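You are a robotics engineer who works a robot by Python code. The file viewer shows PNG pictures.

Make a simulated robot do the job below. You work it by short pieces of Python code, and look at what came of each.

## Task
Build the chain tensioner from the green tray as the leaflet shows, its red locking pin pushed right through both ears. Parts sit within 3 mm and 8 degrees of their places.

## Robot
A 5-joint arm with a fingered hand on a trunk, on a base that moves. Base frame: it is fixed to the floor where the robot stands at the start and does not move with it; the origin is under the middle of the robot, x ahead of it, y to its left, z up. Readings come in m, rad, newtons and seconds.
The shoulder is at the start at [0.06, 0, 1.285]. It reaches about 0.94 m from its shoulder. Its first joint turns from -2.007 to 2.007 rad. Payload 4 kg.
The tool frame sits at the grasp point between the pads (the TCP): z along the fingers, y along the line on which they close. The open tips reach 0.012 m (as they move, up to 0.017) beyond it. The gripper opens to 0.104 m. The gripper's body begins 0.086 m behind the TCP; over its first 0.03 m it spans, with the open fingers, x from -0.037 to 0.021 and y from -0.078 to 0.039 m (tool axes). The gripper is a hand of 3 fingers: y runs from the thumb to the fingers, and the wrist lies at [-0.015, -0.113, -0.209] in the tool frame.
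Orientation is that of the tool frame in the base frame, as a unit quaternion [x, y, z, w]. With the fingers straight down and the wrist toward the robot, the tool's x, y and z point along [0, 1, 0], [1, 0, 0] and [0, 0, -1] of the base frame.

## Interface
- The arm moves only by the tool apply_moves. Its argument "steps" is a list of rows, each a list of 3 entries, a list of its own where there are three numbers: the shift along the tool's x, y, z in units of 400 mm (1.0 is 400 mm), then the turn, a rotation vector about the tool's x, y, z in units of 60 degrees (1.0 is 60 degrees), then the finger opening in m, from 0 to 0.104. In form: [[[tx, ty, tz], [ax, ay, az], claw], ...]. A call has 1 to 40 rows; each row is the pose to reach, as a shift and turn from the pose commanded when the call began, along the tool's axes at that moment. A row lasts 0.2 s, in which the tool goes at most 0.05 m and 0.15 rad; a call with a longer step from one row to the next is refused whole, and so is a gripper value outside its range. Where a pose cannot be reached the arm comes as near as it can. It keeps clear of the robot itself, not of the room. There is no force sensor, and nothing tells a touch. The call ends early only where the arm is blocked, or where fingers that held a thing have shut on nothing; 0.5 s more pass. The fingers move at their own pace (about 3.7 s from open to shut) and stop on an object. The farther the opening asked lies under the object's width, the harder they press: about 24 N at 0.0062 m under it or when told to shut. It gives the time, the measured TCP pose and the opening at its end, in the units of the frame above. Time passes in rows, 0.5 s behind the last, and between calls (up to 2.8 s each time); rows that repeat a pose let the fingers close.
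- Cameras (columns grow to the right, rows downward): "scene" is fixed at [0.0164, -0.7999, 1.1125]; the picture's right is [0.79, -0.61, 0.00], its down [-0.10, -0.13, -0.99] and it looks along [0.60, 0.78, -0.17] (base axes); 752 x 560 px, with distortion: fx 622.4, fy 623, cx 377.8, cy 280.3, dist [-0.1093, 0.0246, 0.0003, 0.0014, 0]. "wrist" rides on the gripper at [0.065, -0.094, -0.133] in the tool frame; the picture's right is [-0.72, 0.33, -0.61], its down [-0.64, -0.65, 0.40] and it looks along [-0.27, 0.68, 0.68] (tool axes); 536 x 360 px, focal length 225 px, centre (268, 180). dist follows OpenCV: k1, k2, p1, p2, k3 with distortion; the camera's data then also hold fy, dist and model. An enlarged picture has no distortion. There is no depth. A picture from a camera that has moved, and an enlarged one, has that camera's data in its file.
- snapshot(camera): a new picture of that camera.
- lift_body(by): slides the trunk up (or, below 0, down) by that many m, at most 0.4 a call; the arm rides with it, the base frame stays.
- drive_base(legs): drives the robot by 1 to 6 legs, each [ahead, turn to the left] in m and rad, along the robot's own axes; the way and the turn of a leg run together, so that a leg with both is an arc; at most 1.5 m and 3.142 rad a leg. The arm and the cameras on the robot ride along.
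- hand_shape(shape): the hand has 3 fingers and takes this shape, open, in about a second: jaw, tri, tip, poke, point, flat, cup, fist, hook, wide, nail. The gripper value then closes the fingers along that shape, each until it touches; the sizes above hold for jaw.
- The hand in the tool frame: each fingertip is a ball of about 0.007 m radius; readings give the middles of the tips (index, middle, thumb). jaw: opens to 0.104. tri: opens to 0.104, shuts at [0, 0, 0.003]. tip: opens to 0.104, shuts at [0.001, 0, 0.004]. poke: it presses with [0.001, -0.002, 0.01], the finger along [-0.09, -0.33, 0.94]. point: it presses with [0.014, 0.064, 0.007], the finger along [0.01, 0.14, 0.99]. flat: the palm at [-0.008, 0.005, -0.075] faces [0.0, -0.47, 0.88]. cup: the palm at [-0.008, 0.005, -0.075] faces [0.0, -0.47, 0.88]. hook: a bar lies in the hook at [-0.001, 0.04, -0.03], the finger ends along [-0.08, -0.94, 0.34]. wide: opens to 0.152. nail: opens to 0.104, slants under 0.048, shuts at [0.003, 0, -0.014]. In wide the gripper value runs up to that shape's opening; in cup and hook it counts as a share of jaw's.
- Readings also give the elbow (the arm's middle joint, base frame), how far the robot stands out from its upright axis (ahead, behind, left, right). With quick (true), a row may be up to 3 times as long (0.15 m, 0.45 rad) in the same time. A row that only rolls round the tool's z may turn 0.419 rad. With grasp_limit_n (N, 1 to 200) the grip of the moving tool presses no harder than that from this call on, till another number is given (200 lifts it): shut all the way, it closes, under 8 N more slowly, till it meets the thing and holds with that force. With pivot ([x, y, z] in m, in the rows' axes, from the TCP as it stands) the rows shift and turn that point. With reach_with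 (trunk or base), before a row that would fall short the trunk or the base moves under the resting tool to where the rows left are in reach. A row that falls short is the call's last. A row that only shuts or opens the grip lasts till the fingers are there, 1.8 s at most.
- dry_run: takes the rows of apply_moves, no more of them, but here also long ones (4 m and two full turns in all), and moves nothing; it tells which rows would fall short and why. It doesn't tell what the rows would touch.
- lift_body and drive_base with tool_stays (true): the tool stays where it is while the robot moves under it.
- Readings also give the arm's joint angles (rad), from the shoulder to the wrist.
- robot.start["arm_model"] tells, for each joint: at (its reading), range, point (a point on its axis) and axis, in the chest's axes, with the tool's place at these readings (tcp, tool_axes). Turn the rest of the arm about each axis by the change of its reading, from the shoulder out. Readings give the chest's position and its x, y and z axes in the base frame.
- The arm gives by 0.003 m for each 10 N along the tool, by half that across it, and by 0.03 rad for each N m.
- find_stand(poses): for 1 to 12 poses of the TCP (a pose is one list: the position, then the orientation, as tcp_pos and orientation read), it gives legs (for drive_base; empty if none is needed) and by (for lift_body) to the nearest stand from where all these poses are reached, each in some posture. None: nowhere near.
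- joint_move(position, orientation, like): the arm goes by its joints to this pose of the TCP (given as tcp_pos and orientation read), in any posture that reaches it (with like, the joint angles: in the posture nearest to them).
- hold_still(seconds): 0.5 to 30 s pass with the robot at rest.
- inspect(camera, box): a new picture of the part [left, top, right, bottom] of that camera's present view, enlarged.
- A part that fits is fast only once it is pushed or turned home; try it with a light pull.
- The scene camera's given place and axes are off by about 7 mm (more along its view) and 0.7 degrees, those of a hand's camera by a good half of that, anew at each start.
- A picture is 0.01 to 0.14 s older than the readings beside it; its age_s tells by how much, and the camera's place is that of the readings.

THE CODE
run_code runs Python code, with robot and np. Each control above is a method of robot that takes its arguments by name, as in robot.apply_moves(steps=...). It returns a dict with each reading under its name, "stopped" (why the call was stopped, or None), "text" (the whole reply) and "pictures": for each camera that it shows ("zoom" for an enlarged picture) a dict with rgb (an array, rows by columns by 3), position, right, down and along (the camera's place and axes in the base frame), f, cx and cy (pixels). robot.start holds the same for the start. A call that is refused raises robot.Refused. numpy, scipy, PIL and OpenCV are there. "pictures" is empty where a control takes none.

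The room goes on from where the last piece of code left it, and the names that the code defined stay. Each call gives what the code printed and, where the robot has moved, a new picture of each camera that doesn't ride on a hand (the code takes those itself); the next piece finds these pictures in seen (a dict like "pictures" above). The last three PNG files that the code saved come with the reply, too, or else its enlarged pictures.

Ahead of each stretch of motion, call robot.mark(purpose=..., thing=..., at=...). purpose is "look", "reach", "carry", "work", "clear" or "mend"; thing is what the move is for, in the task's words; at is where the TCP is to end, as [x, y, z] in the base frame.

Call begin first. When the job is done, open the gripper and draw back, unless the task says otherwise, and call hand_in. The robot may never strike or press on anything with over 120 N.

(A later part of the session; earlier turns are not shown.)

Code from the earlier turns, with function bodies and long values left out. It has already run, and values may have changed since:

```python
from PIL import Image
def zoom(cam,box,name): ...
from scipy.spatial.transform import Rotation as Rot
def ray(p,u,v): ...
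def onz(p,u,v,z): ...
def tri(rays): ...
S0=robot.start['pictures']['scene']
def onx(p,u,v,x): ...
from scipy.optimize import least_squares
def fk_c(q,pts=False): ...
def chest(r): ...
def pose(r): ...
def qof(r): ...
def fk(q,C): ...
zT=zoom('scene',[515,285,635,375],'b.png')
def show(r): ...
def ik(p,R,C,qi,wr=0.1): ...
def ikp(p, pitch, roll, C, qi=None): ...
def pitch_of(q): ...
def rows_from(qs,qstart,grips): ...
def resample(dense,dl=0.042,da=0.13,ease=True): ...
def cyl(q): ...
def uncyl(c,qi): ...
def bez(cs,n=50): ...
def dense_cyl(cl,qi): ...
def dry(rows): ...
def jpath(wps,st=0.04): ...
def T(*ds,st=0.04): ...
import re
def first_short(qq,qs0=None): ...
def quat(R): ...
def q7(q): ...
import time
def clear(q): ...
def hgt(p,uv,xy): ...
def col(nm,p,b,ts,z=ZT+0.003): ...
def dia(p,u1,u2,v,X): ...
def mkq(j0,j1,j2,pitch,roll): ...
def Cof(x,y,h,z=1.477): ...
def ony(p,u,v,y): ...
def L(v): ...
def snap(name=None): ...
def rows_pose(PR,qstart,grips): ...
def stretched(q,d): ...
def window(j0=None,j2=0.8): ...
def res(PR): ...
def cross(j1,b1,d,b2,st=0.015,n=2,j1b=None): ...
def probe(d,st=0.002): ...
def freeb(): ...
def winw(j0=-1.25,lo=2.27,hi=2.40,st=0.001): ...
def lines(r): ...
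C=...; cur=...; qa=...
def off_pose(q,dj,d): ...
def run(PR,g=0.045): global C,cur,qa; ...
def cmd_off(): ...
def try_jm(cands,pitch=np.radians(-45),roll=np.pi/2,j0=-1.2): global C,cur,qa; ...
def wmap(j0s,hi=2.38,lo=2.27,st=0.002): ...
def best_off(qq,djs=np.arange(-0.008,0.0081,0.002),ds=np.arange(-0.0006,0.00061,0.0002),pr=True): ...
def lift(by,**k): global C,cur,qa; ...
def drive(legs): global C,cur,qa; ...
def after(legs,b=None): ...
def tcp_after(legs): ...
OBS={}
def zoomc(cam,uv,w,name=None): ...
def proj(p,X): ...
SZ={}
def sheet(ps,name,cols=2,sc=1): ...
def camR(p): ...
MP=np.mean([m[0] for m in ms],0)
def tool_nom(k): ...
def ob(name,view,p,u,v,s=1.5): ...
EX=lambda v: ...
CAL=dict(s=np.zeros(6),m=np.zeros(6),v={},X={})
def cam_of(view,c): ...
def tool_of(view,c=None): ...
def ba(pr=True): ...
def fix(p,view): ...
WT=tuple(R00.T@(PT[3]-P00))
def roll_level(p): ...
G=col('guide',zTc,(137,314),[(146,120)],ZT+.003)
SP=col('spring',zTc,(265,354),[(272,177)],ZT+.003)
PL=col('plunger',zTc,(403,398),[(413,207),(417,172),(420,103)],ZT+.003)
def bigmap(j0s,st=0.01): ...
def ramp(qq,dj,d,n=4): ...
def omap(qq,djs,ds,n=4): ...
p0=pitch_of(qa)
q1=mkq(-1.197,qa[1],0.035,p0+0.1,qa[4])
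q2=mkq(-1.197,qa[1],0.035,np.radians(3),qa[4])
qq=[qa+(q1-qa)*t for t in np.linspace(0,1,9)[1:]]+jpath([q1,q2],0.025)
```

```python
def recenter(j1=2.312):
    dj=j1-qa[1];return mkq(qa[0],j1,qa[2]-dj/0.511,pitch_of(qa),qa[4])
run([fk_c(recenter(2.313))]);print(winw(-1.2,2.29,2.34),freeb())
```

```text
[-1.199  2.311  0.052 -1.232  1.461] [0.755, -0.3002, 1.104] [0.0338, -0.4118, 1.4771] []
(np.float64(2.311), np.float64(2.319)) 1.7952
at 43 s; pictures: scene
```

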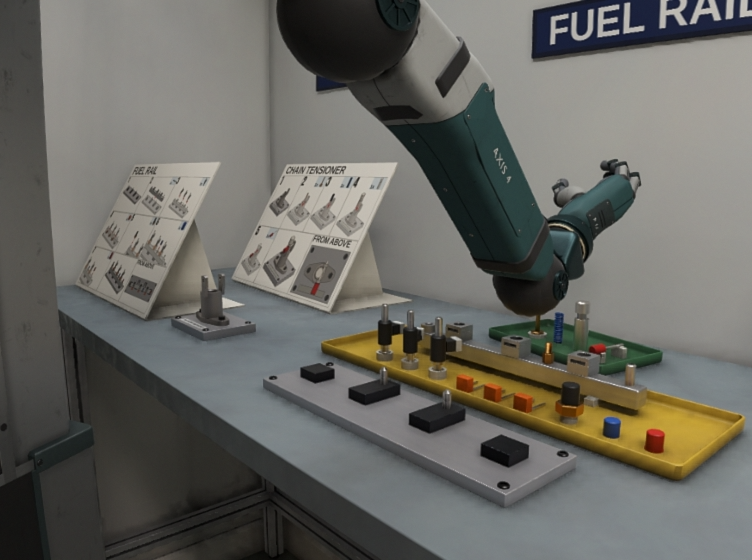

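```python
def eased(q1,q2,st):
    D=np.abs(q2-q1).max();n=1
    while True:
        w=np.array([min(1,(i+1)/3,(n-i)/3) for i in range(n)])
        if w.sum()*st>=D:break
        n+=1
    return [q1+(q2-q1)*t for t in np.cumsum(w)/w.sum()]
qq=eased(qa,mkq(qa[0],qa[1],qa[2],np.radians(3),qa[4]),0.03)
print(len(qq),res([fk_c(q) for q in qq]))
run([fk_c(q) for q in qq]);print(np.degrees(pitch_of(qa)),winw(-1.2,2.29,2.34),freeb())
```

```text
19 [6, 7, 8, 9, 10, 11, 12, 13, 14, 15, 16, 17, 18, 19]
[-1.199  2.307  0.059 -1.234  1.461] [0.7551, -0.3002, 1.1039] [0.0337, -0.4118, 1.4771] ["out of reach, approached as far as the arm can: row 2 (row 2: the arm would meet the robot's body; short by 0.004 m and 0.017 rad)", "stopped in row 2: the arm was blocked (arm near the robot's body); the commanded pose is now the measured one"]
-25.14133827170757 (np.float64(2.309), np.float64(2.31)) 1.7903
at 43 s; pictures: scene
```

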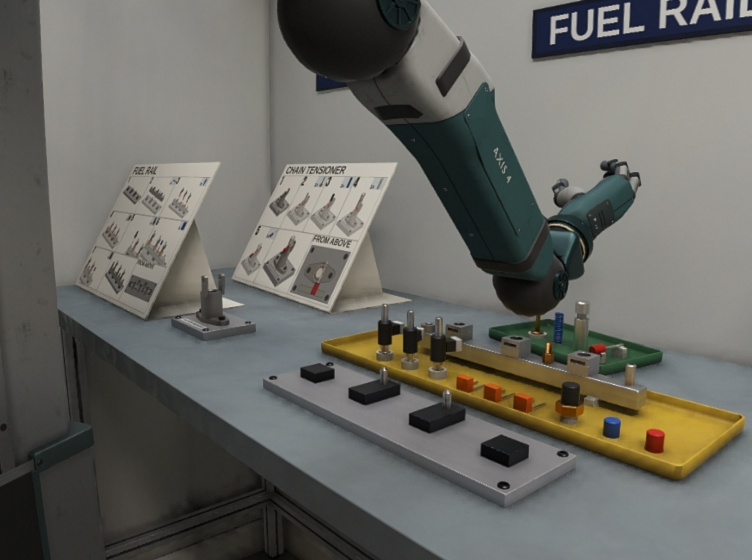

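```python
J1T,J2T=2.315,0.025
def settle(maxn=5):
    for k in range(maxn):
        e1,e2=J1T-qa[1],J2T-qa[2]
        if abs(e1)<0.0025 and abs(e2)<0.005:return True
        w=e1+0.511*e2;w=np.clip(w,-0.0035,0.0035)
        run([fk_c(mkq(qa[0],J1T,qa[2]+(w-e1)/0.511,pitch_of(qa),qa[4]))])
    return False
robot.mark(purpose='mend',thing='arm posture, to reach over the bench',at=cur['tcp_pos'])
print(settle(),winw(-1.2,2.29,2.34))
qq=eased(qa,mkq(qa[0],qa[1],qa[2],np.radians(3),qa[4]),0.04)
M=omap(qq,np.arange(-0.006,0.0101,0.002),np.arange(-0.0004,0.00061,0.0002),3)
```

```text
[-1.199  2.307  0.059 -1.234  1.461] [0.7552, -0.3002, 1.1037] [0.0339, -0.4118, 1.4771] []
[-1.199  2.307  0.059 -1.234  1.461] [0.7553, -0.3002, 1.1037] [0.0339, -0.4118, 1.4771] []
[-1.199  2.307  0.059 -1.234  1.461] [0.7552, -0.3002, 1.1037] [0.0339, -0.4118, 1.4771] ["out of reach, approached as far as the arm can: row 1 (row 1: the arm would meet the robot's body; short by 0.003 m and 0.0 rad)"]
[-1.199  2.307  0.059 -1.234  1.461] [0.7552, -0.3002, 1.1037] [0.0339, -0.4118, 1.4771] []
[-1.199  2.307  0.059 -1.234  1.461] [0.7552, -0.3002, 1.1037] [0.0339, -0.4118, 1.4771] []
False (np.float64(2.309), np.float64(2.311))
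       [-0.4 -0.2  0.   0.2  0.4  0.6]
-0.006 [12 14 14 14 14 14]
-0.004 [12 14 14 14 14 14]
-0.002 [11 12 14 14 14 14]
 0.000 [12 12 14 14 14 14]
 0.002 [14  8 12 14 14 14]
 0.004 [14 13 12 14 14 14]
 0.006 [15 15 12 13 14 14]
 0.008 [15 15 14 12 14 14]
 0.010 [15 15 15 14 12 14]
at 45 s; pictures: scene
```

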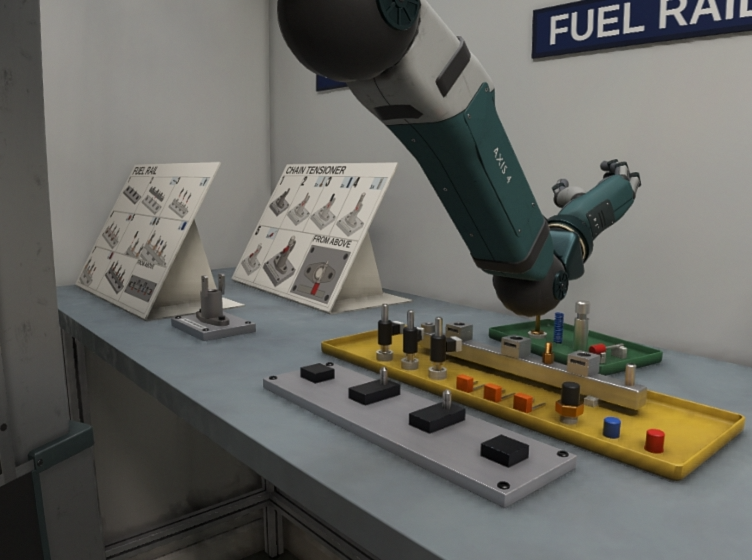

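```python
def scan_d(q,ds,pre=[]):
    return np.array([not res(pre+[stretched(q,d)]) for d in ds])
ds=np.arange(-0.0008,0.00031,0.000025)
print('     ',''.join('|' if round(d*1e6)%200==0 else ' ' for d in ds))
for dp,d2 in ((0.02,0),(0.04,0),(0.08,0),(0.14,0),(0,-0.012),(0,-0.024),(0.04,-0.012)):
    q=mkq(qa[0],qa[1],qa[2]+d2,pitch_of(qa)+dp,qa[4])
    print('%.3f'%dp,''.join('O' if k else '.' for k in scan_d(q,ds)),d2)
import inspect as _i
print(_i.signature(robot.apply_moves),_i.signature(robot.dry_run))
```

```text
|       |       |       |       |       |    
0.020 ...........................OOOOOOOOOOOOOOOOO. 0
0.040 ................................OOOOOOOOO.... 0
0.080 ......................................OOOO... 0
0.140 ............................................. 0
0.000 OOOOOOOOOOOOOOOOOOOOOOOOOOOOOOOOOOOOOOOOOOOOO -0.012
0.000 ............................................. -0.024
0.040 OOOOOOOOOOOOOOOOOOOOOOOOOOOOOOOOOOOOOOOO..... -0.012
(**given) (**given)
at 45 s; pictures: scene
```

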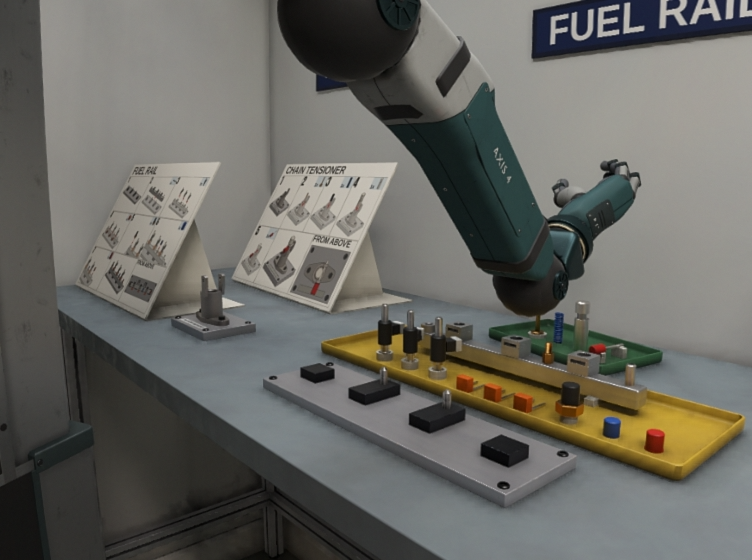

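```python
try:print(robot.dry_run(steps=[[[0,0,0],[0,0,0],0.045]],pivot=L(WT))['text'])
except Exception as e:print('pivot:',e)
q=mkq(qa[0],qa[1],qa[2]-0.012,pitch_of(qa)+0.04,qa[4])
run([stretched(q,-0.0004)]);print(np.degrees(pitch_of(qa)),winw(-1.2,2.29,2.34))
```

```text
every row is in reach
fingertips at the last pose, as now bent (base frame): [[0.775, -0.318, 1.121], [0.782, -0.32, 1.105], [0.738, -0.277, 1.094]]
[-1.199  2.307  0.049 -1.187  1.463] [0.7621, -0.2991, 1.0992] [0.0338, -0.4118, 1.4771] []
-23.021394429723543 (np.float64(2.315), np.float64(2.317))
at 45 s; pictures: scene
```

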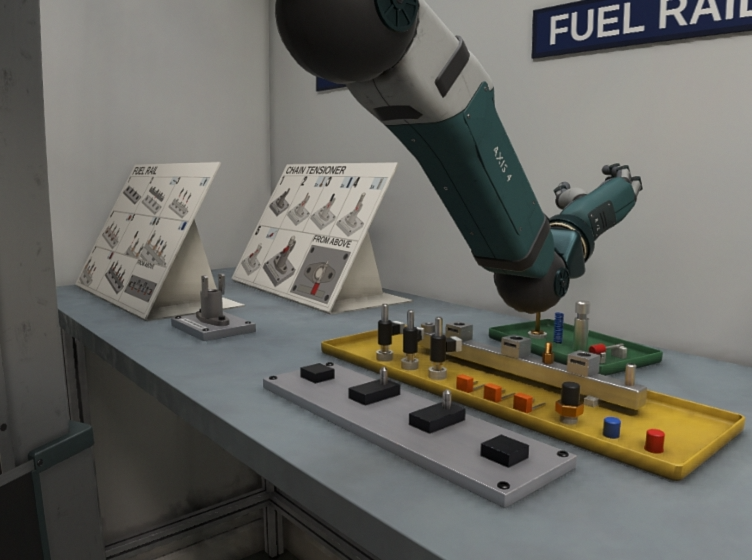

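```python
WTv=np.array(WT)
def rows_piv(PR,qstart,grips):
    p0,R0=fk_c(qstart);w0=p0+R0@WTv
    return [[L(R0.T@(p+R@WTv-w0)/0.4),L(Rot.from_matrix(R0.T@R).as_rotvec()/(np.pi/3)),float(g)] for (p,R),g in zip(PR,grips)]
GR=0.045
def res(PR,txt=False):
    t=robot.dry_run(steps=rows_piv(PR,qa,[GR]*40),pivot=L(WTv))['text'].split('\n')[0]
    if txt:return t
    return [] if 'every' in t else [int(x) for x in re.findall(r'\d+',t[:t.find('(')])]
def run(PR,g=None,**k):
    global cur,qa,C
    g=[GR]*40 if g is None else (g if hasattr(g,'__len__') else [g]*40)
    cur=robot.apply_moves(steps=rows_piv(PR,qa,g),pivot=L(WTv),**k);qa=qof(cur);C=chest(cur)
    print(qa,'pitch %.1f'%np.degrees(pitch_of(qa)),cur['tcp_pos'],cur['gripper_width'],lines(cur))
for st in (0.04,0.12):
    qq=eased(qa,mkq(qa[0],qa[1],qa[2],np.radians(3),qa[4]),st)
    M=omap(qq,np.arange(-0.010,0.0121,0.002),np.arange(-0.0008,0.00081,0.0001),2)
print(cmd_off(),pose(cur)[0]-fk(qa,C)[0])
```

```text
[-0.8 -0.7 -0.6 -0.5 -0.4 -0.3 -0.2 -0.1  0.   0.1  0.2  0.3  0.4  0.5  0.6  0.7  0.8]
-0.010 [13 13 13 13 13 13 13 13 13 13 13 13 13 13 13 13 13]
-0.008 [13 13 13 13 13 13 13 13 13 13 13 13 13 13 13 13 13]
-0.006 [13 13 13 13 13 13 13 13 13 13 13 13 13 13 13 13 13]
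-0.004 [13 13 13 13 13 13 13 13 13 13 13 13 13 13 13 13 13]
-0.002 [ 1  2  2  2  2  6  7  8  8 10 11 12 12 13 13 13 13]
 0.000 [ 0  0  0  0  0  0  1  4  6  6  8  9 10 12 13 13 13]
 0.002 [13 13 13 13 11 10 11 10 10 12  8 10  9 10 11 13 13]
 0.004 [13 13 13 13 13 13 11 11 10  8  7  9  8 10 12 11 13]
 0.006 [14 14 14 14 14 14 14 14 14 14 12  9  9 11 12 11 12]
 0.008 [14 14 14 14 14 14 14 14 11 10 10 12  9 10 10 12 13]
 0.010 [14 14 14 14 14 14 14 14 12 11 10 11 12 10 10 11 12]
 0.012 [14 14 14 14 14 14 14 14 14 13 12 12 11 13  9 10 11]
       [-0.8 -0.7 -0.6 -0.5 -0.4 -0.3 -0.2 -0.1  0.   0.1  0.2  0.3  0.4  0.5  0.6  0.7  0.8]
-0.010 [6 6 6 6 6 6 6 6 6 6 6 6 6 6 6 6 6]
-0.008 [6 6 6 6 6 6 6 6 6 6 6 6 6 6 6 6 6]
-0.006 [5 5 5 5 5 5 5 5 5 5 5 5 6 6 6 6 6]
-0.004 [5 5 5 5 5 5 5 5 5 5 5 5 5 5 5 5 5]
-0.002 [1 1 1 1 2 3 3 3 3 4 4 4 5 5 5 5 5]
 0.000 [0 0 0 0 0 0 1 2 2 2 3 3 4 5 5 5 5]
 0.002 [5 5 5 5 5 5 5 5 6 6 6 5 5 4 5 6 5]
 0.004 [6 6 6 6 6 6 6 6 6 6 6 6 6 6 5 6 6]
 0.006 [6 6 6 6 6 6 6 6 6 6 6 6 6 6 4 5 6]
 0.008 [6 6 6 6 6 6 6 6 6 6 6 6 6 6 6 6 4]
 0.010 [6 6 6 6 6 6 6 6 6 6 6 6 6 6 6 6 6]
 0.012 [6 6 6 6 6 6 6 6 6 6 6 6 6 6 6 6 6]
[-0.0008  0.0006  0.0001] [-0.001   0.0007 -0.0004]
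at 45 s; pictures: scene
```

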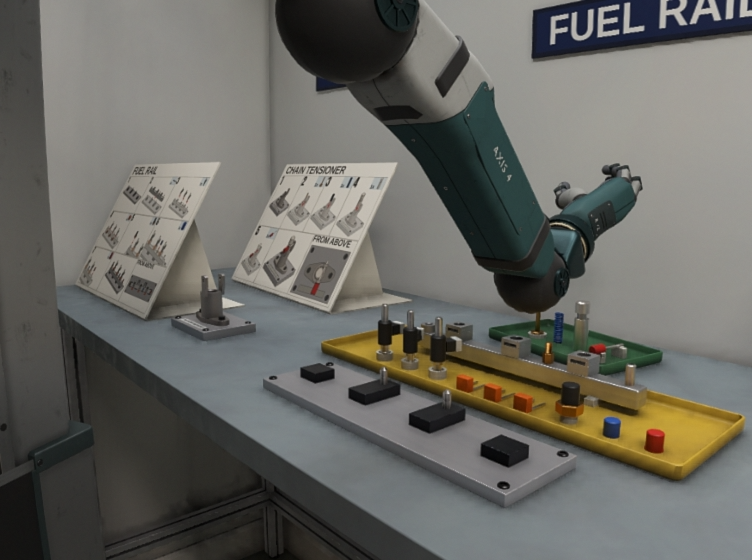

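```python
robot.mark(purpose='reach',thing='plunger',at=L([PL[0],PL[1],0.90]))
qq=eased(qa,mkq(qa[0],qa[1],qa[2],np.radians(3),qa[4]),0.08)
PR=ramp(qq,-0.0003,-0.0005,2);print(res(PR))
run(PR);print(winw(-1.2,2.29,2.34))
```

```text
[]
[-1.201  2.311  0.042 -1.121  1.461] pitch -19.4 [0.7676, -0.297, 1.0857] 0.0455 ["out of reach, approached as far as the arm can: row 3 (row 3: the arm would meet the robot's body; short by 0.003 m and 0.017 rad)", "stopped in row 4: the arm was blocked (arm near the robot's body); the commanded pose is now the measured one"]
(np.float64(2.31), np.float64(2.316))
at 46 s; pictures: scene
```

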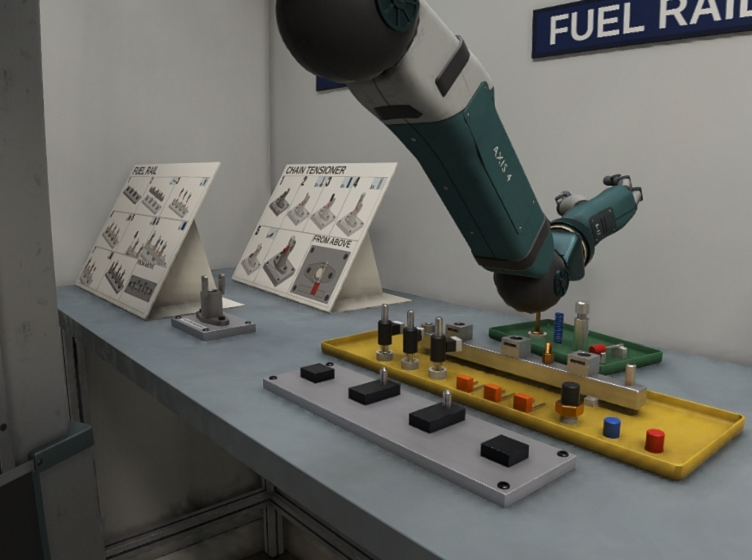

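```python
qq=jpath([qa,mkq(qa[0]+0.006,qa[1],qa[2],np.radians(3),qa[4])],0.012)
print(len(qq))
M=omap(qq,np.arange(-0.004,0.0091,0.001),np.arange(-0.0008,0.00041,0.0002),6)
```

```text
33
       [-0.8 -0.6 -0.4 -0.2 -0.   0.2  0.4]
-0.004 [22 22 22 24 25 27 26]
-0.003 [ 2  3  4  5  7 12 17]
-0.002 [0 0 0 0 0 4 8]
-0.001 [0 0 0 0 0 4 8]
 0.000 [0 0 0 0 0 2 6]
 0.001 [0 0 0 0 0 2 5]
 0.002 [0 0 0 0 0 0 4]
 0.003 [0 0 0 0 0 0 3]
 0.004 [10  9  9  8  2  1  1]
 0.005 [21 21 21 19 26 19 13]
 0.006 [29 29 29 29 27 20 13]
 0.007 [29 29 29 29 27 22 18]
 0.008 [30 30 30 30 30 23 18]
 0.009 [30 30 30 30 30 24 21]
at 46 s; pictures: scene
```

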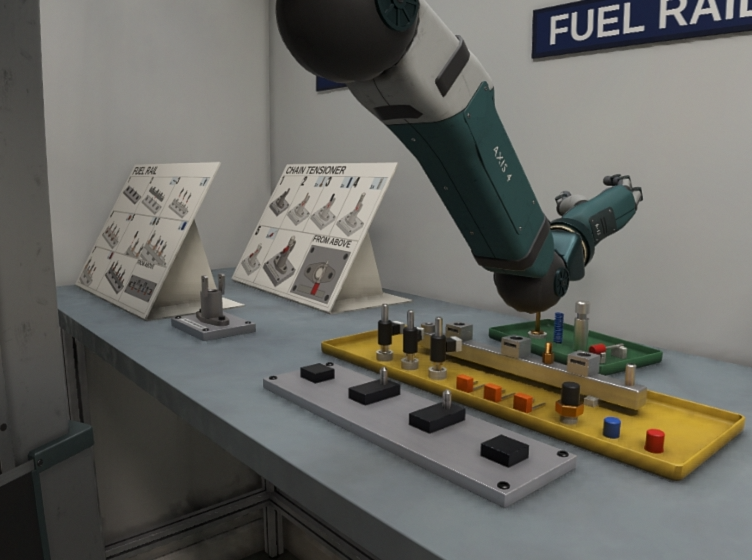

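```python
run(ramp(qq,-0.0005,-0.0003,6));print(winw(qa[0],2.29,2.34))
```

```text
[-1.199  2.309  0.047 -1.047  1.461] pitch -15.0 [0.7737, -0.2979, 1.0695] 0.0455 ["out of reach, approached as far as the arm can: row 8 (row 8: the arm would meet the robot's body; short by 0.004 m and 0.017 rad)"]
(np.float64(2.316), np.float64(2.328))
at 48 s; pictures: scene
```

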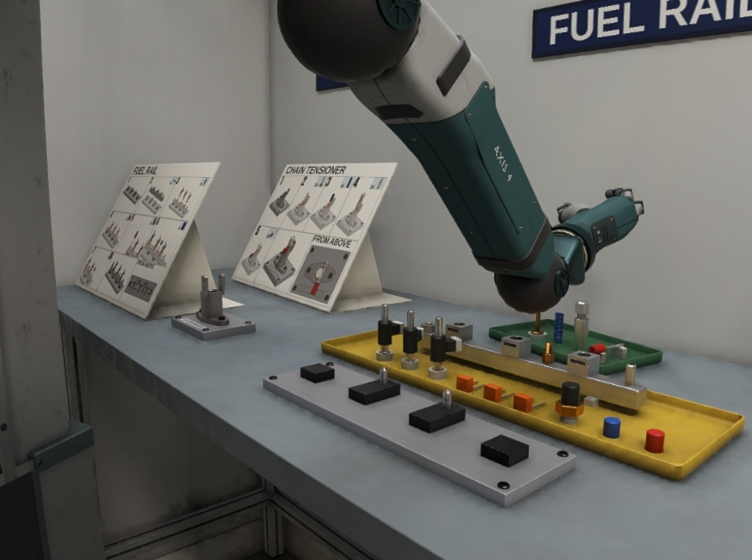

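```python
def cmd_pose():
    rng=np.random.default_rng(1);ft=np.array(cur['fingertips']);A_=[];B_=[]
    for t in np.r_[np.eye(3),-np.eye(3),np.eye(3)*0.7,-np.eye(3)*0.7]*0.5+rng.uniform(-0.01,0.01,(12,3)):
        f=np.array(robot.dry_run(steps=[[L(t/0.4),[0,0,0],cur['gripper_width']]])['fingertips at the last pose, as now bent (base frame)'])
        A_+=list(ft+t);B_+=list(f)
    A_,B_=np.array(A_),np.array(B_)
    R=Rot.align_vectors(B_-B_.mean(0),A_-A_.mean(0))[0].as_matrix();return B_.mean(0)-R@A_.mean(0),R
t0=time.time();pc,Rc=cmd_pose();print(time.time()-t0)
pr,Rr=pose(cur);pm,Rm=fk(qa,C)
print('cmd-read',pc-pr,Rot.from_matrix(Rc@Rr.T).as_rotvec());print('cmd-model',pc-pm,Rot.from_matrix(Rc@Rm.T).as_rotvec())
print(ik(pc,Rc,C,qa),qa)
print(robot.snapshot(camera='wrist')['pictures']['wrist']['position'],pr+Rr@MP)
```

```text
2.0489046573638916
cmd-read [-0.0001  0.0004  0.0001] [-0.0036  0.0049 -0.0019]
cmd-model [-0.0011  0.0002  0.0012] [-0.0004  0.0022 -0.0003]
(array([-1.1996,  2.3157,  0.0349, -1.0459,  1.4618]), array([ 0.0002,  0.    , -0.0002,  0.0002, -0.0006,  0.0001])) [-1.199  2.309  0.047 -1.047  1.461]
[ 0.6016 -0.3266  1.0897] [ 0.6029 -0.3267  1.0896]
at 48 s; pictures: scene
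```

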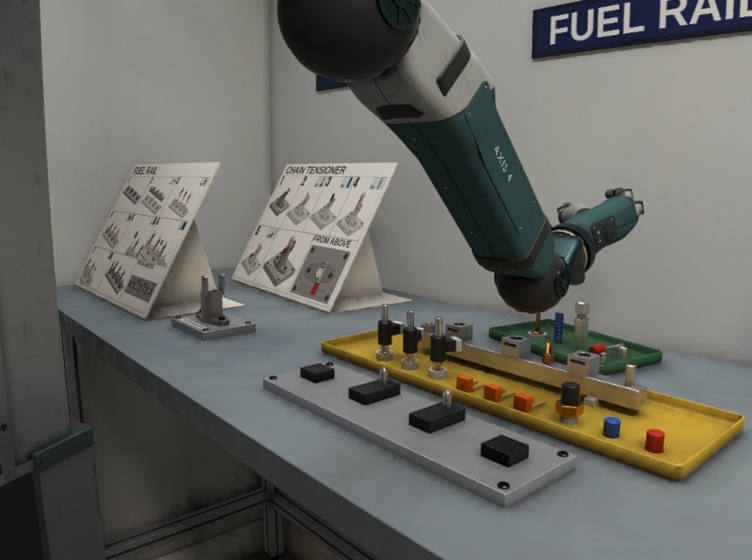

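```python
qq=jpath([qa,mkq(qa[0],qa[1],qa[2],np.radians(3),qa[4])],0.012)
qq=[q+np.array([0.006*min(1,(i+1)/4),0,0,0,0]) for i,q in enumerate(qq)]
M=omap(qq,np.arange(-0.010,0.0091,0.001),[-0.0003,0,0.0003],4)
ok=np.arange(-0.010,0.0091,0.001)[M[:,0]==0];dj=ok.min()+0.004;print(dj)
run(ramp(qq,dj,-0.0002,4))
```

```text
[-0.3  0.   0.3]
-0.010 [25 25 25]
-0.009 [25 25 25]
-0.008 [25 25 25]
-0.007 [25 25 25]
-0.006 [24 24 25]
-0.005 [24 24 24]
-0.004 [21 21 21]
-0.003 [0 1 3]
-0.002 [0 0 0]
-0.001 [0 0 0]
-0.000 [0 0 0]
 0.001 [0 0 0]
 0.002 [0 0 0]
 0.003 [0 0 0]
 0.004 [0 0 0]
 0.005 [0 0 0]
 0.006 [0 0 0]
 0.007 [0 0 0]
 0.008 [0 0 0]
 0.009 [0 0 0]
0.000999999999999994
[-1.194  2.313  0.037 -0.728  1.461] pitch 2.9 [0.786, -0.2989, 0.9963] 0.0455 []
at 54 s; pictures: scene
```

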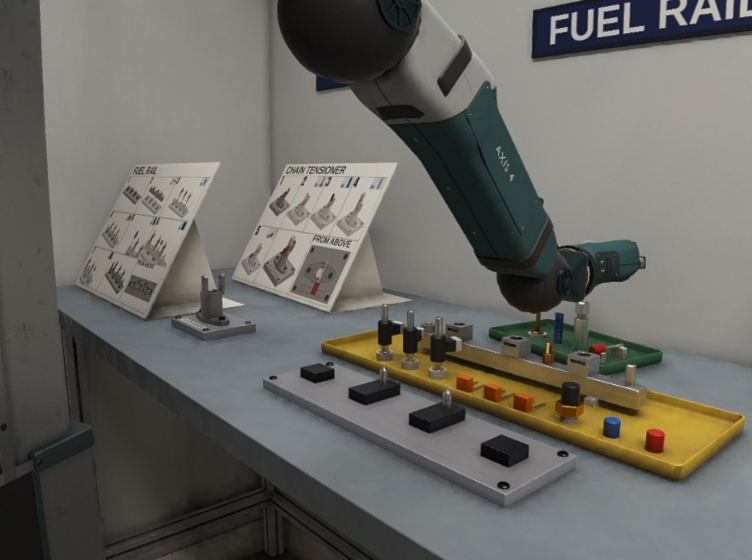

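```python
OBS['v5']=dict(r=cur,w=snap('a.png'))
w=OBS['v5']['w']
for X in (G,SP,PL,PL+[0,0,0.07],np.array([0.74,-0.34,0.877])):print(proj(w,X))
OBS['v5']['s']=zoomc('scene',(580,300),200,'b.png')
```

```text
[291.3731 378.6473]
[327.9373 353.61  ]
[366.8555 327.7877]
[323.039  282.0775]
[420.3342 319.8795]
at 54 s; pictures: a.png, b.png
```

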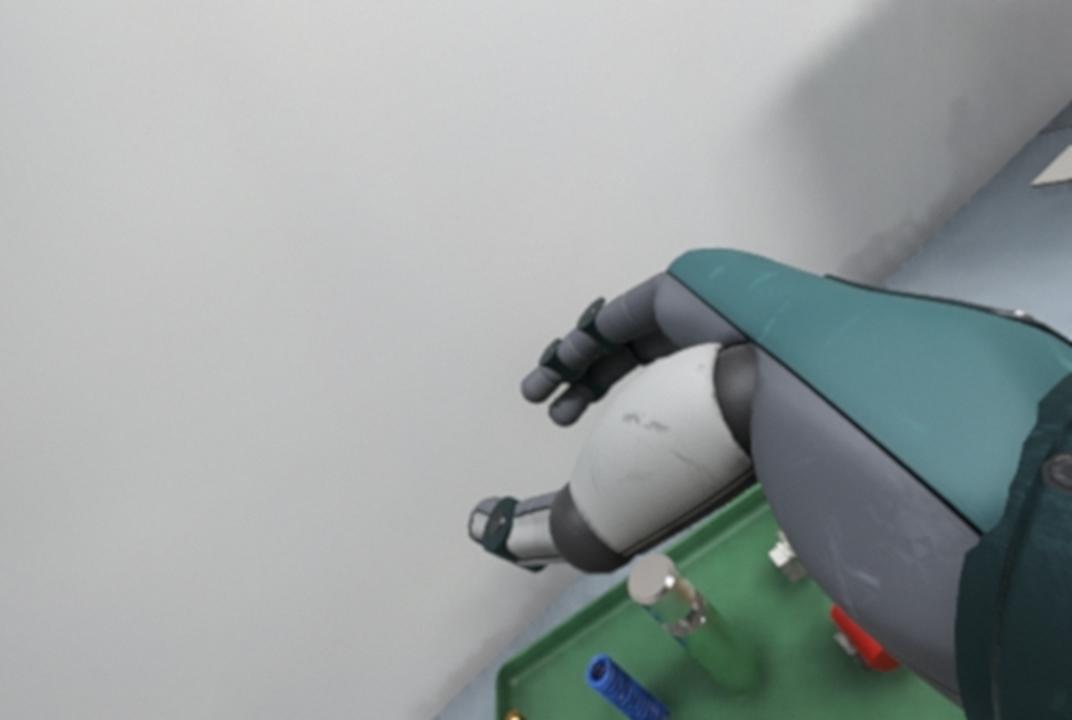

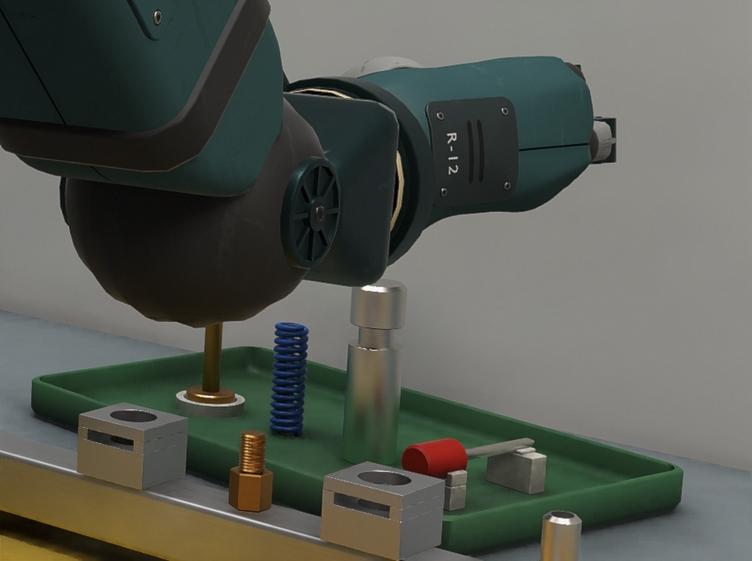

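```python
OBS['v5']['wz']=[zoomc('wrist',uv,90) for uv in [(335,295),(285,330),(415,305),(490,80)]]
sheet(OBS['v5']['wz'],'a.png')
SZ['tray']=zoomc('scene',(575,330),110,'b.png')
```

```text
at 54 s; pictures: a.png, b.png
```

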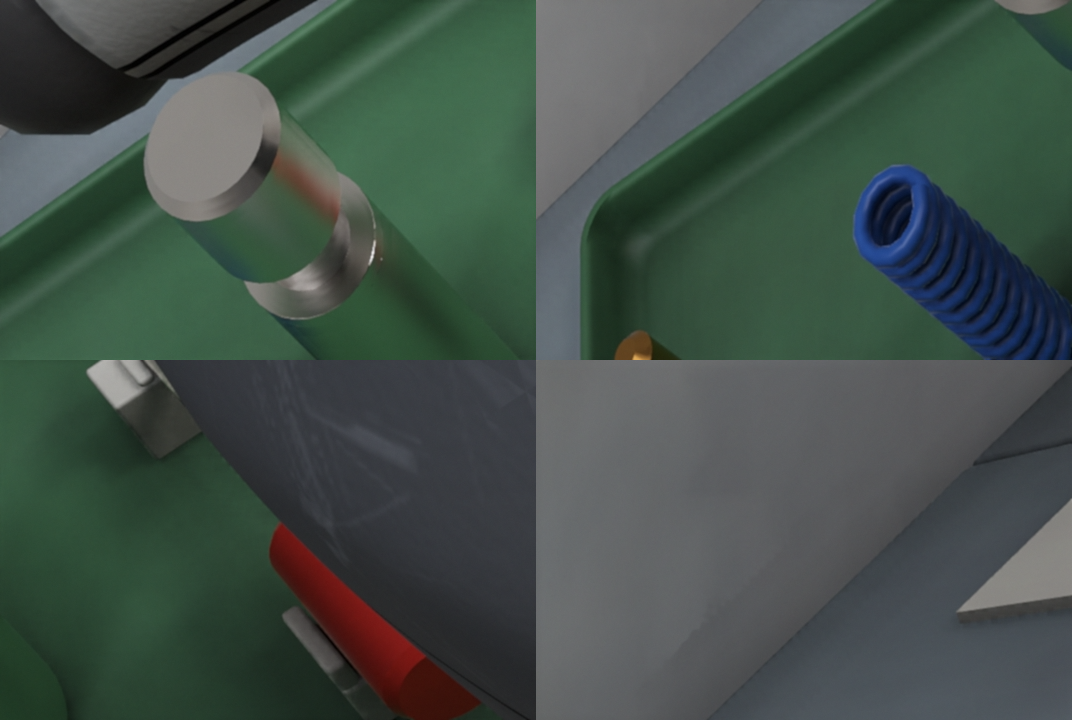

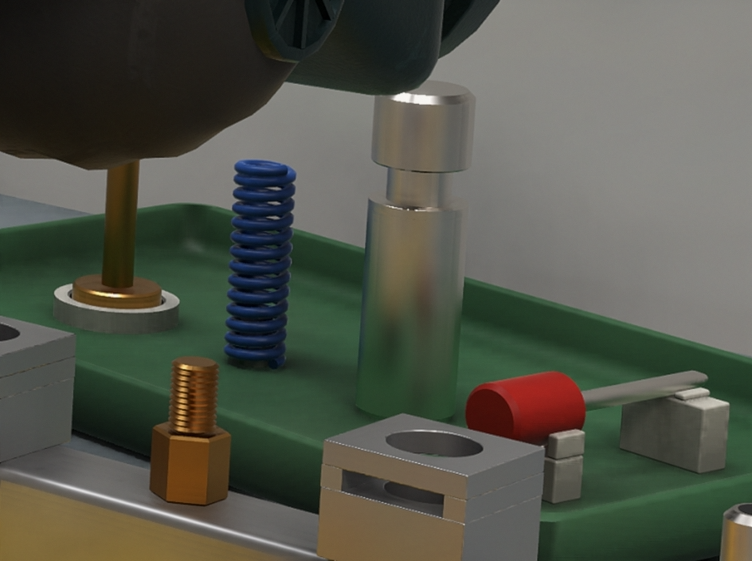

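```python
a=OBS['v5']['wz']
ob('plT','v5',a[0],205,137);ob('plT','S',zT,420,103.5)
ob('spT','v5',a[1],890-536,211,2);ob('spT','S',SZ['tray'],264,168,2)
ob('gT','v5',a[1],626-536,348,3);ob('gT','S',zT,146,120)
ob('cr2b','v5',a[2],160,98,2);ob('cr2b','S',SZ['tray'],619,447,2)
ft=OBS['v3']['r']['fingertips'];s=OBS['v3']['s']
ob(('tool','v3',tuple(ft[0])),'S',s,413,151,3);ob(('tool','v3',tuple(ft[1])),'S',s,438,213,3);ob(('tool','v3',tuple(ft[2])),'S',s,171,293,3)
ob(('tool','v3',WT),'S',OBS['v3']['s2'],1131-752,266,5)
ba()
for k in ('plT','spT','gT','cr2b','tc'):print(k,CAL['X'][k])
print(tool_of('v5'),pose(cur)[0],fk(qa,C)[0])
```

```text
scene [ 0.0081  0.0044 -0.0035 -0.008  -0.001   0.0052] mount [ 0.0003  0.001  -0.0003  0.0019  0.     -0.0004] cost 15.0 n 45
  res ('tool', 'v1', (-0.0011, -0.0306, 0.0031)) v1 [0.7427 3.0354]
v0b [ 0.0001 -0.     -0.0001  0.0001  0.0006 -0.0002]
v1 [ 0.0001  0.0003  0.0003  0.0002 -0.0009  0.0019]
v2 [-0.0008  0.0001  0.0001 -0.0005  0.001  -0.0023]
v3 [ 0.0002 -0.0001 -0.0003 -0.0001 -0.0004  0.0003]
v5 [ 0.0002 -0.0003  0.0001 -0.     -0.     -0.0001]
plT [ 0.7662 -0.3028  0.9325]
spT [ 0.7727 -0.2596  0.9063]
gT [ 0.7791 -0.2169  0.9121]
cr2b [ 0.778  -0.3461  0.8629]
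tc [0.2076 0.6788 0.8591]
(array([ 0.785 , -0.299 ,  0.9975]), array([[ 0.0313,  0.7326,  0.6799],
       [ 0.1168, -0.6783,  0.7255],
       [ 0.9927,  0.0567, -0.1068]])) [ 0.786  -0.2989  0.9963] [ 0.7867 -0.2993  0.9966]
at 54 s; pictures: none, as the robot has not moved
```

```python
def tray_(view,cam,p,u,v):
    o,d=ray(fix(p,view if cam=='w' else 'S'),u,v);pt,Rt=tool_of(view);return Rt.T@(o-pt),Rt.T@d
a=OBS['v1']['wz'];s3=OBS['v3']['s'];s2=SZ['leafCT'];wf=OBS['v5']['w']
HJ={}
for nm,rs in {
 'iDIP':[('v1','w',a[3],263,33),('v3','s',s3,456,126),('v2','s',s2,241,45)],
 'iPIP':[('v5','w',wf,295,157),('v3','s',s3,506,151),('v2','s',s2,294,69)],
 'mPIP':[('v3','s',s3,588,201),('v2','s',s2,355,109)],
 'iMCP':[('v3','s',s3,520,272),('v2','s',s2,333,172),('v1','s',OBS['v1']['s'],168,148)],
 'mMCP':[('v3','s',s3,572,355),('v2','s',s2,372,232),('v1','s',OBS['v1']['s'],200,180)],
 'tIP':[('v1','w',a[4],289,198),('v3','s',s3,137,318)],
 'tMCP':[('v5','w',wf,299,262),('v3','s',s3,174,415)],
 'ttip':[('v1','w',a[4],264,186),('v3','s',s3,171,293)]}.items():
    X,e=tri([tray_(*r_) for r_ in rs]);HJ[nm]=X;print(nm,X,np.round(e,4))
```

```text
iDIP [ 0.0142  0.0373 -0.0114] [0.0003 0.0004 0.0007]
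iPIP [ 0.016   0.0415 -0.0357] [0.0007 0.0005 0.0009]
mPIP [-0.0028  0.0541 -0.036 ] [0.0003 0.0003]
iMCP [ 0.0095  0.0306 -0.0735] [0.0008 0.0006 0.0003]
mMCP [-0.0106  0.0348 -0.0775] [0.0007 0.0004 0.0003]
tIP [ 0.0089 -0.039  -0.0198] [0.0002 0.0002]
tMCP [ 0.0016 -0.041  -0.0541] [0.0003 0.0003]
ttip [ 0.0011 -0.0296  0.0007] [0.0008 0.0008]
at 54 s; pictures: none, as the robot has not moved
```

```python
GP=np.array([0,0,0.0025])
def est_chest(view=None):
    # chest pose consistent with the best estimate of the tool's place
    p=tool_of(view)[0] if view else (pose(cur)[0]+fk(qa,C)[0])/2
    return (C[0]+p-fk(qa,C)[0],C[1])
def leg_for(xy,q,gp=GP,view=None):
    Ce=est_chest(view);p,R=fk(q,Ce);P=(p+R@gp)[:2]
    h=np.arctan2(Ce[1][1,0],Ce[1][0,0]);B=Ce[0][:2]
    def f(x):
        b=after([x],(B[0],B[1],h));c,s=np.cos(x[1]),np.sin(x[1])
        return b[:2]+np.array([[c,-s],[s,c]])@(P-B)-xy[:2]
    az=h-q[0];e=xy[:2]-P
    print('error radial %.4f left %.4f  z %.4f'%(e@[np.cos(az),np.sin(az)],e@[-np.sin(az),np.cos(az)],(p+R@gp)[2]))
    return least_squares(f,[0,0]).x
def qp(pdeg,roll=None,j0=None):
    p=np.radians(pdeg);return mkq(qa[0] if j0 is None else j0,qa[1],qa[2],p,roll_level(p) if roll is None else roll)
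PLT=CAL['X']['plT'].copy()
for pd_ in (22,23,24):print(pd_,leg_for(PLT,qp(pd_),view='v5'),qp(pd_))
```

```text
error radial -0.0048 left -0.0034  z 0.9124
22 [-0.012  -0.0196] [-1.194   2.313   0.037  -0.3952  1.2614]
error radial -0.0030 left -0.0034  z 0.9080
23 [-0.0074 -0.0139] [-1.194   2.313   0.037  -0.3778  1.2452]
error radial -0.0011 left -0.0035  z 0.9036
24 [-0.0026 -0.0079] [-1.194   2.313   0.037  -0.3603  1.2286]
at 54 s; pictures: none, as the robot has not moved
```

```python
leg=leg_for(PLT,qp(22),view='v5')
robot.mark(purpose='reach',thing='plunger',at=L([PLT[0],PLT[1],0.90]))
print(after([leg]));drive([leg])
leg_for(PLT,qp(22))
J1T,J2T=2.314,0.034
def plan_arm(pdeg,roll=None,j0=None,st=0.012,sr=0.03):
    q2=qp(pdeg,roll,j0)
    n=int(max(2,np.ceil(max(abs(q2[3]-qa[3])/st,abs(q2[4]-qa[4])/sr,abs(q2[0]-qa[0])/0.004))))
    qq=[qa+(q2-qa)*t for t in np.linspace(0,1,n+1)[1:]][:40]
    djs=np.arange(-0.012,0.0121,0.001);k=min(4,len(qq))
    d=float(np.clip(-(qa[2]-J2T)*0.031,-0.0006,0.0002))
    m=np.array([len(res(ramp(qq,dj,min(d,-0.0003),k))) for dj in djs])
    ok=djs[m==m.min()]
    want=(J1T+0.511*J2T)-(qa[1]+0.511*qa[2])
    dj=float(np.clip(want,min(ok.min()+0.003,ok.mean()),max(ok.max()-0.002,ok.mean())))
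    print('  rows',n,'ok dj %.3f..%.3f'%(ok.min(),ok.max()),'bad',m.min(),'want %.4f use %.4f d %.5f'%(want,dj,d))
    return ramp(qq,dj,d,k),n
def arm_to(pdeg,roll=None,j0=None,g=None,tries=8,**k):
    global GR
    g0=GR
    for i in range(tries):
        PR,n=plan_arm(pdeg,roll,j0,**k)
        if g is not None:GR=g
        run(PR)
        q2=qp(pdeg,roll,j0)
        if abs(q2[3]-qa[3])<0.008 and abs(q2[4]-qa[4])<0.012:return True
    return False
OBS['v6']=dict(r=cur,w=snap());OBS['v6']['wz']=[zoomc('wrist',uv,90) for uv in [(335,295),(285,330)]];sheet(OBS['v6']['wz'],'a.png')
```

```text
error radial -0.0048 left -0.0034  z 0.9124
[ 0.0272 -0.3999 -1.0396]
drive [0.0256, -0.4006, -1.034] [-1.194  2.309  0.045 -0.733  1.461] [0.7808, -0.3037, 0.9956] [] dt 1.2
error radial -0.0001 left -0.0003  z 0.9109
at 55 s; pictures: scene, a.png
```

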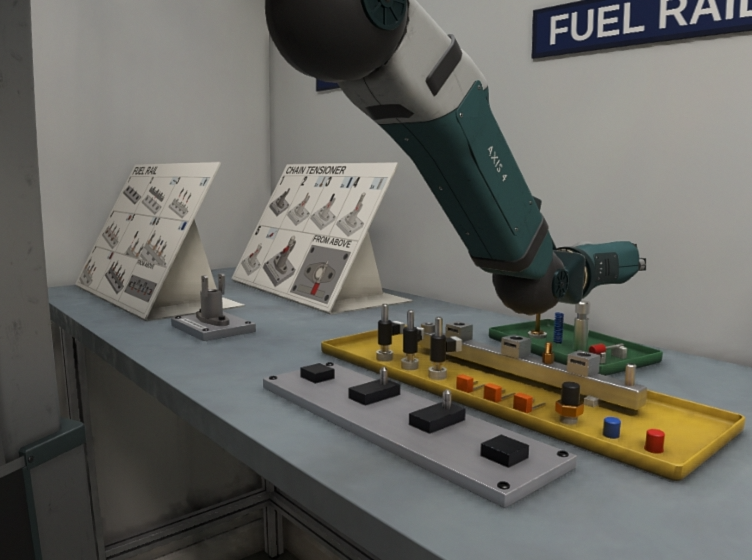

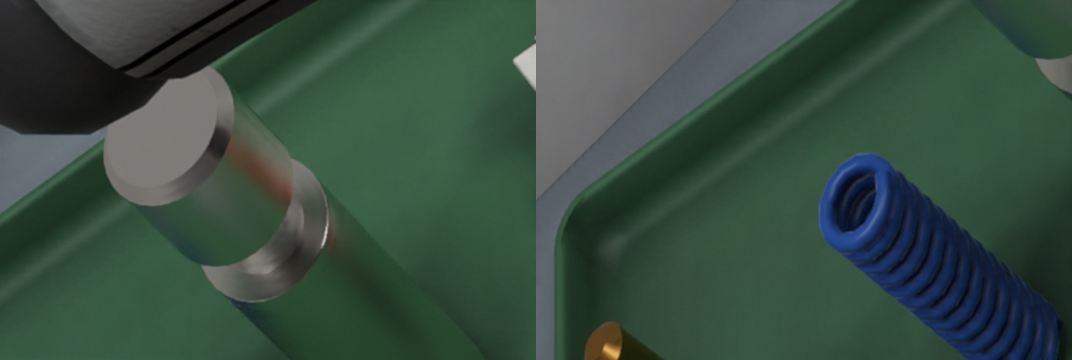

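```python
a=OBS['v6']['wz'];ob('plT','v6',a[0],162,125,2);ob('spT','v6',a[1],855-536,198,2);ob('gT','v6',a[1],596-536,340,3)
print(arm_to(22,g=0.052,tries=5))
OBS['v7']=dict(r=cur,w=snap('a.png'));w=OBS['v7']['w']
OBS['v7']['wz']=[zoomc('wrist',proj(w,CAL['X'][k]),90) for k in ('plT','spT','gT')]+[zoomc('wrist',(260,225),130)]
sheet(OBS['v7']['wz'],'b.png');OBS['v7']['s']=zoomc('scene',(590,315),160,'c.png')
```

```text
rows 28 ok dj -0.003..0.008 bad 0 want -0.0006 use 0.0000 d -0.00034
[-1.192  2.313  0.038 -0.393  1.264] pitch 22.2 [0.764, -0.3047, 0.9119] 0.0506 []
True
at 61 s; pictures: scene, a.png, b.png, c.png
```

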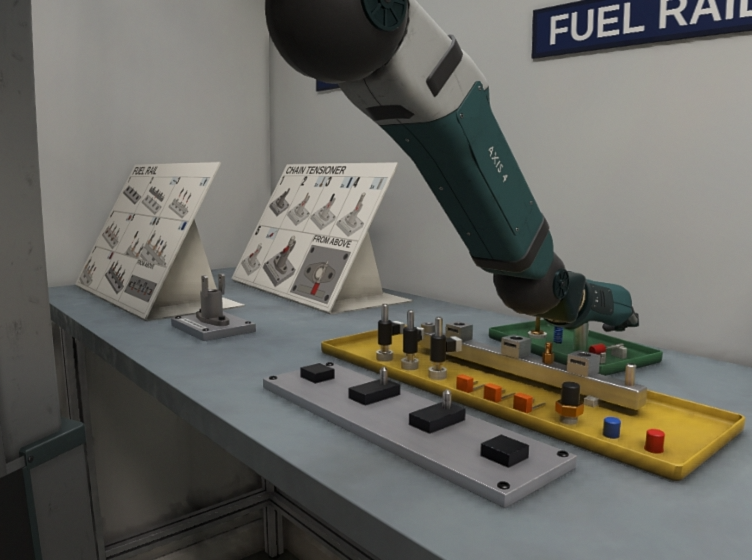

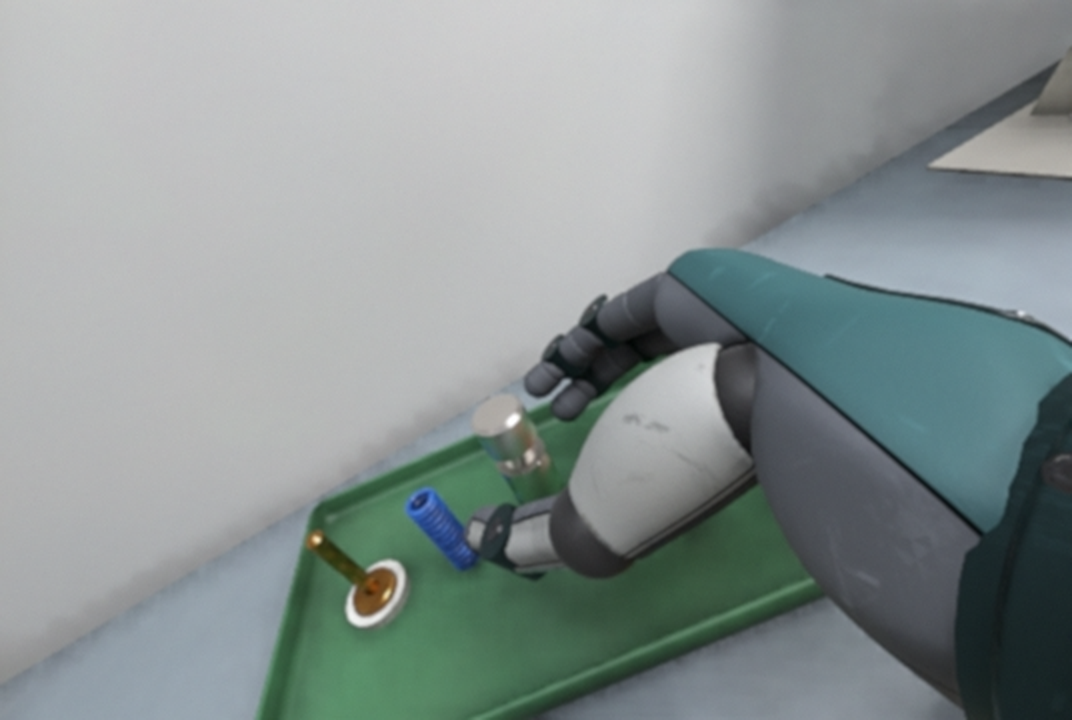

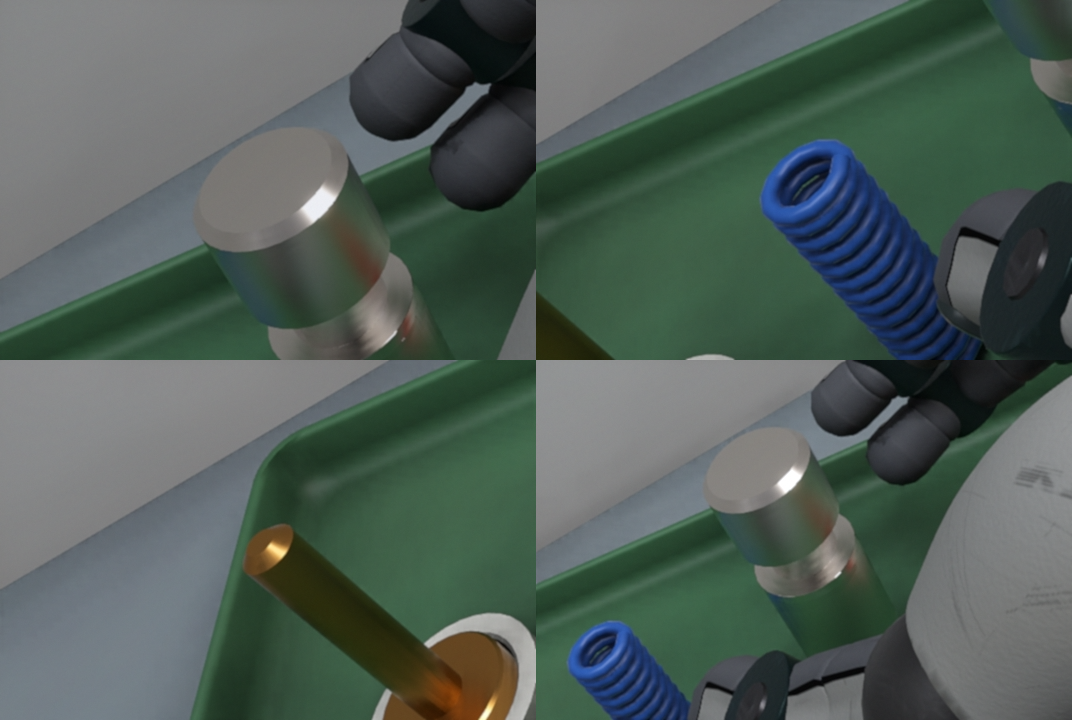

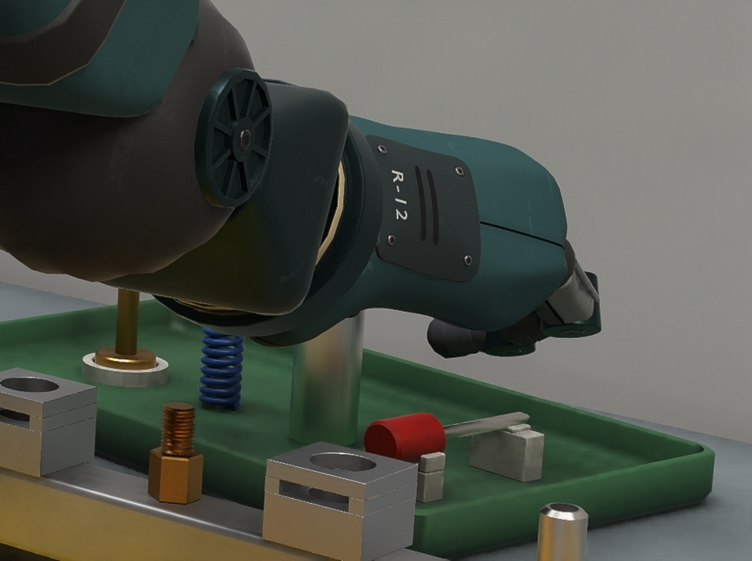

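```python
a=OBS['v7']['wz'];ob('plT','v7',a[0],268,178);ob('spT','v7',a[1],806-536,181,2);ob('gT','v7',a[2],264,546-360,2)
ba(False)
for k in ('plT','spT','gT'):print(k,CAL['X'][k])
PLT=CAL['X']['plT'].copy();pt,Rt=tool_of('v7');g=pt+Rt@GP
e=Rt.T@(np.r_[PLT[:2],g[2]]-g);print('grasp point',g,'axis offset in tool',e)
if np.abs(e).max()<0.002:
    lift(0.8995-g[2])
def grip(w,n=1,lim=None):
    global cur,qa,C,GR
    GR=w;k={} if lim is None else dict(grasp_limit_n=lim)
    cur=robot.apply_moves(steps=[[[0,0,0],[0,0,0],float(w)]]*n,**k);qa=qof(cur);C=chest(cur)
    print('grip',cur['gripper_width'],cur['fingertips'],qa,cur['tcp_pos'],lines(cur),cur['clock'])
```

```text
scene [ 0.0085  0.0046 -0.003  -0.0088 -0.0013  0.0052] mount [ 0.0002  0.0016  0.0002  0.0027 -0.0008  0.0001] cost 20.1 n 51
  res ('tool', 'v1', (-0.0011, -0.0306, 0.0031)) v1 [0.6558 3.2618]
plT [ 0.7659 -0.3032  0.9333]
spT [ 0.7724 -0.2601  0.9069]
gT [ 0.7785 -0.2177  0.9126]
grasp point [ 0.7659 -0.3037  0.9105] axis offset in tool [ 0.0002 -0.0004  0.0003]
lift -0.01100958684047515 [-1.192  2.314  0.033 -0.391  1.264] [0.7652, -0.3056, 0.9005] [0.0268, -0.4012, 1.4662] [-0.979, 0.011] []
at 62 s; pictures: scene
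```

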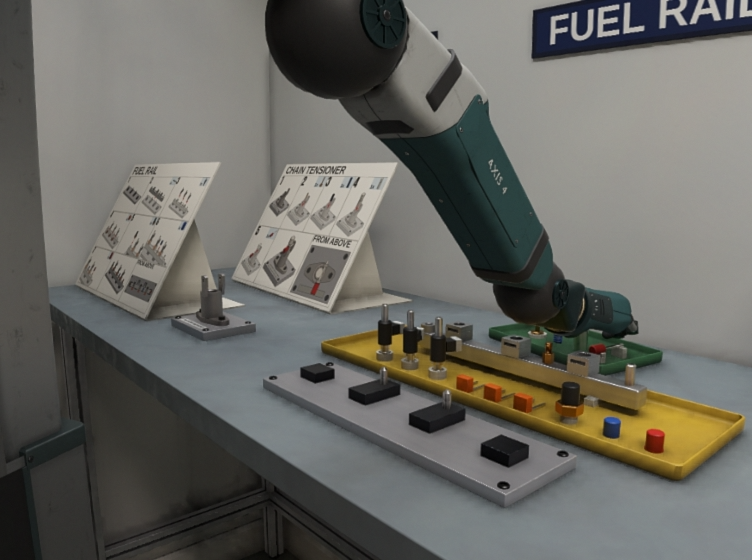

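```python
grip(0.0,1,lim=10)
def look(k,wuv=(255,215),ww=110,suv=None,sw=140):
    o=OBS[k]=dict(r=cur,w=snap('a.png'));o['wz']=zoomc('wrist',wuv,ww)
    Image.fromarray(o['wz']['rgb']).resize((1072,720),Image.LANCZOS).save('b.png')
    if suv is None:suv=proj(fix(S0,'S'),np.array(cur['tcp_pos'])-[0,0,0.015])
    o['s']=zoomc('scene',suv,sw,'c.png');return o
look('v8')
```

```text
grip 0.0139 [[0.0062, 0.0101, 0.0037], [-0.011, 0.0129, 0.0039], [-0.0001, -0.0175, 0.0027]] [-1.192  2.314  0.037 -0.391  1.264] [0.7648, -0.3055, 0.9007] [] 64.3
at 64 s; pictures: scene, a.png, b.png, c.png
```

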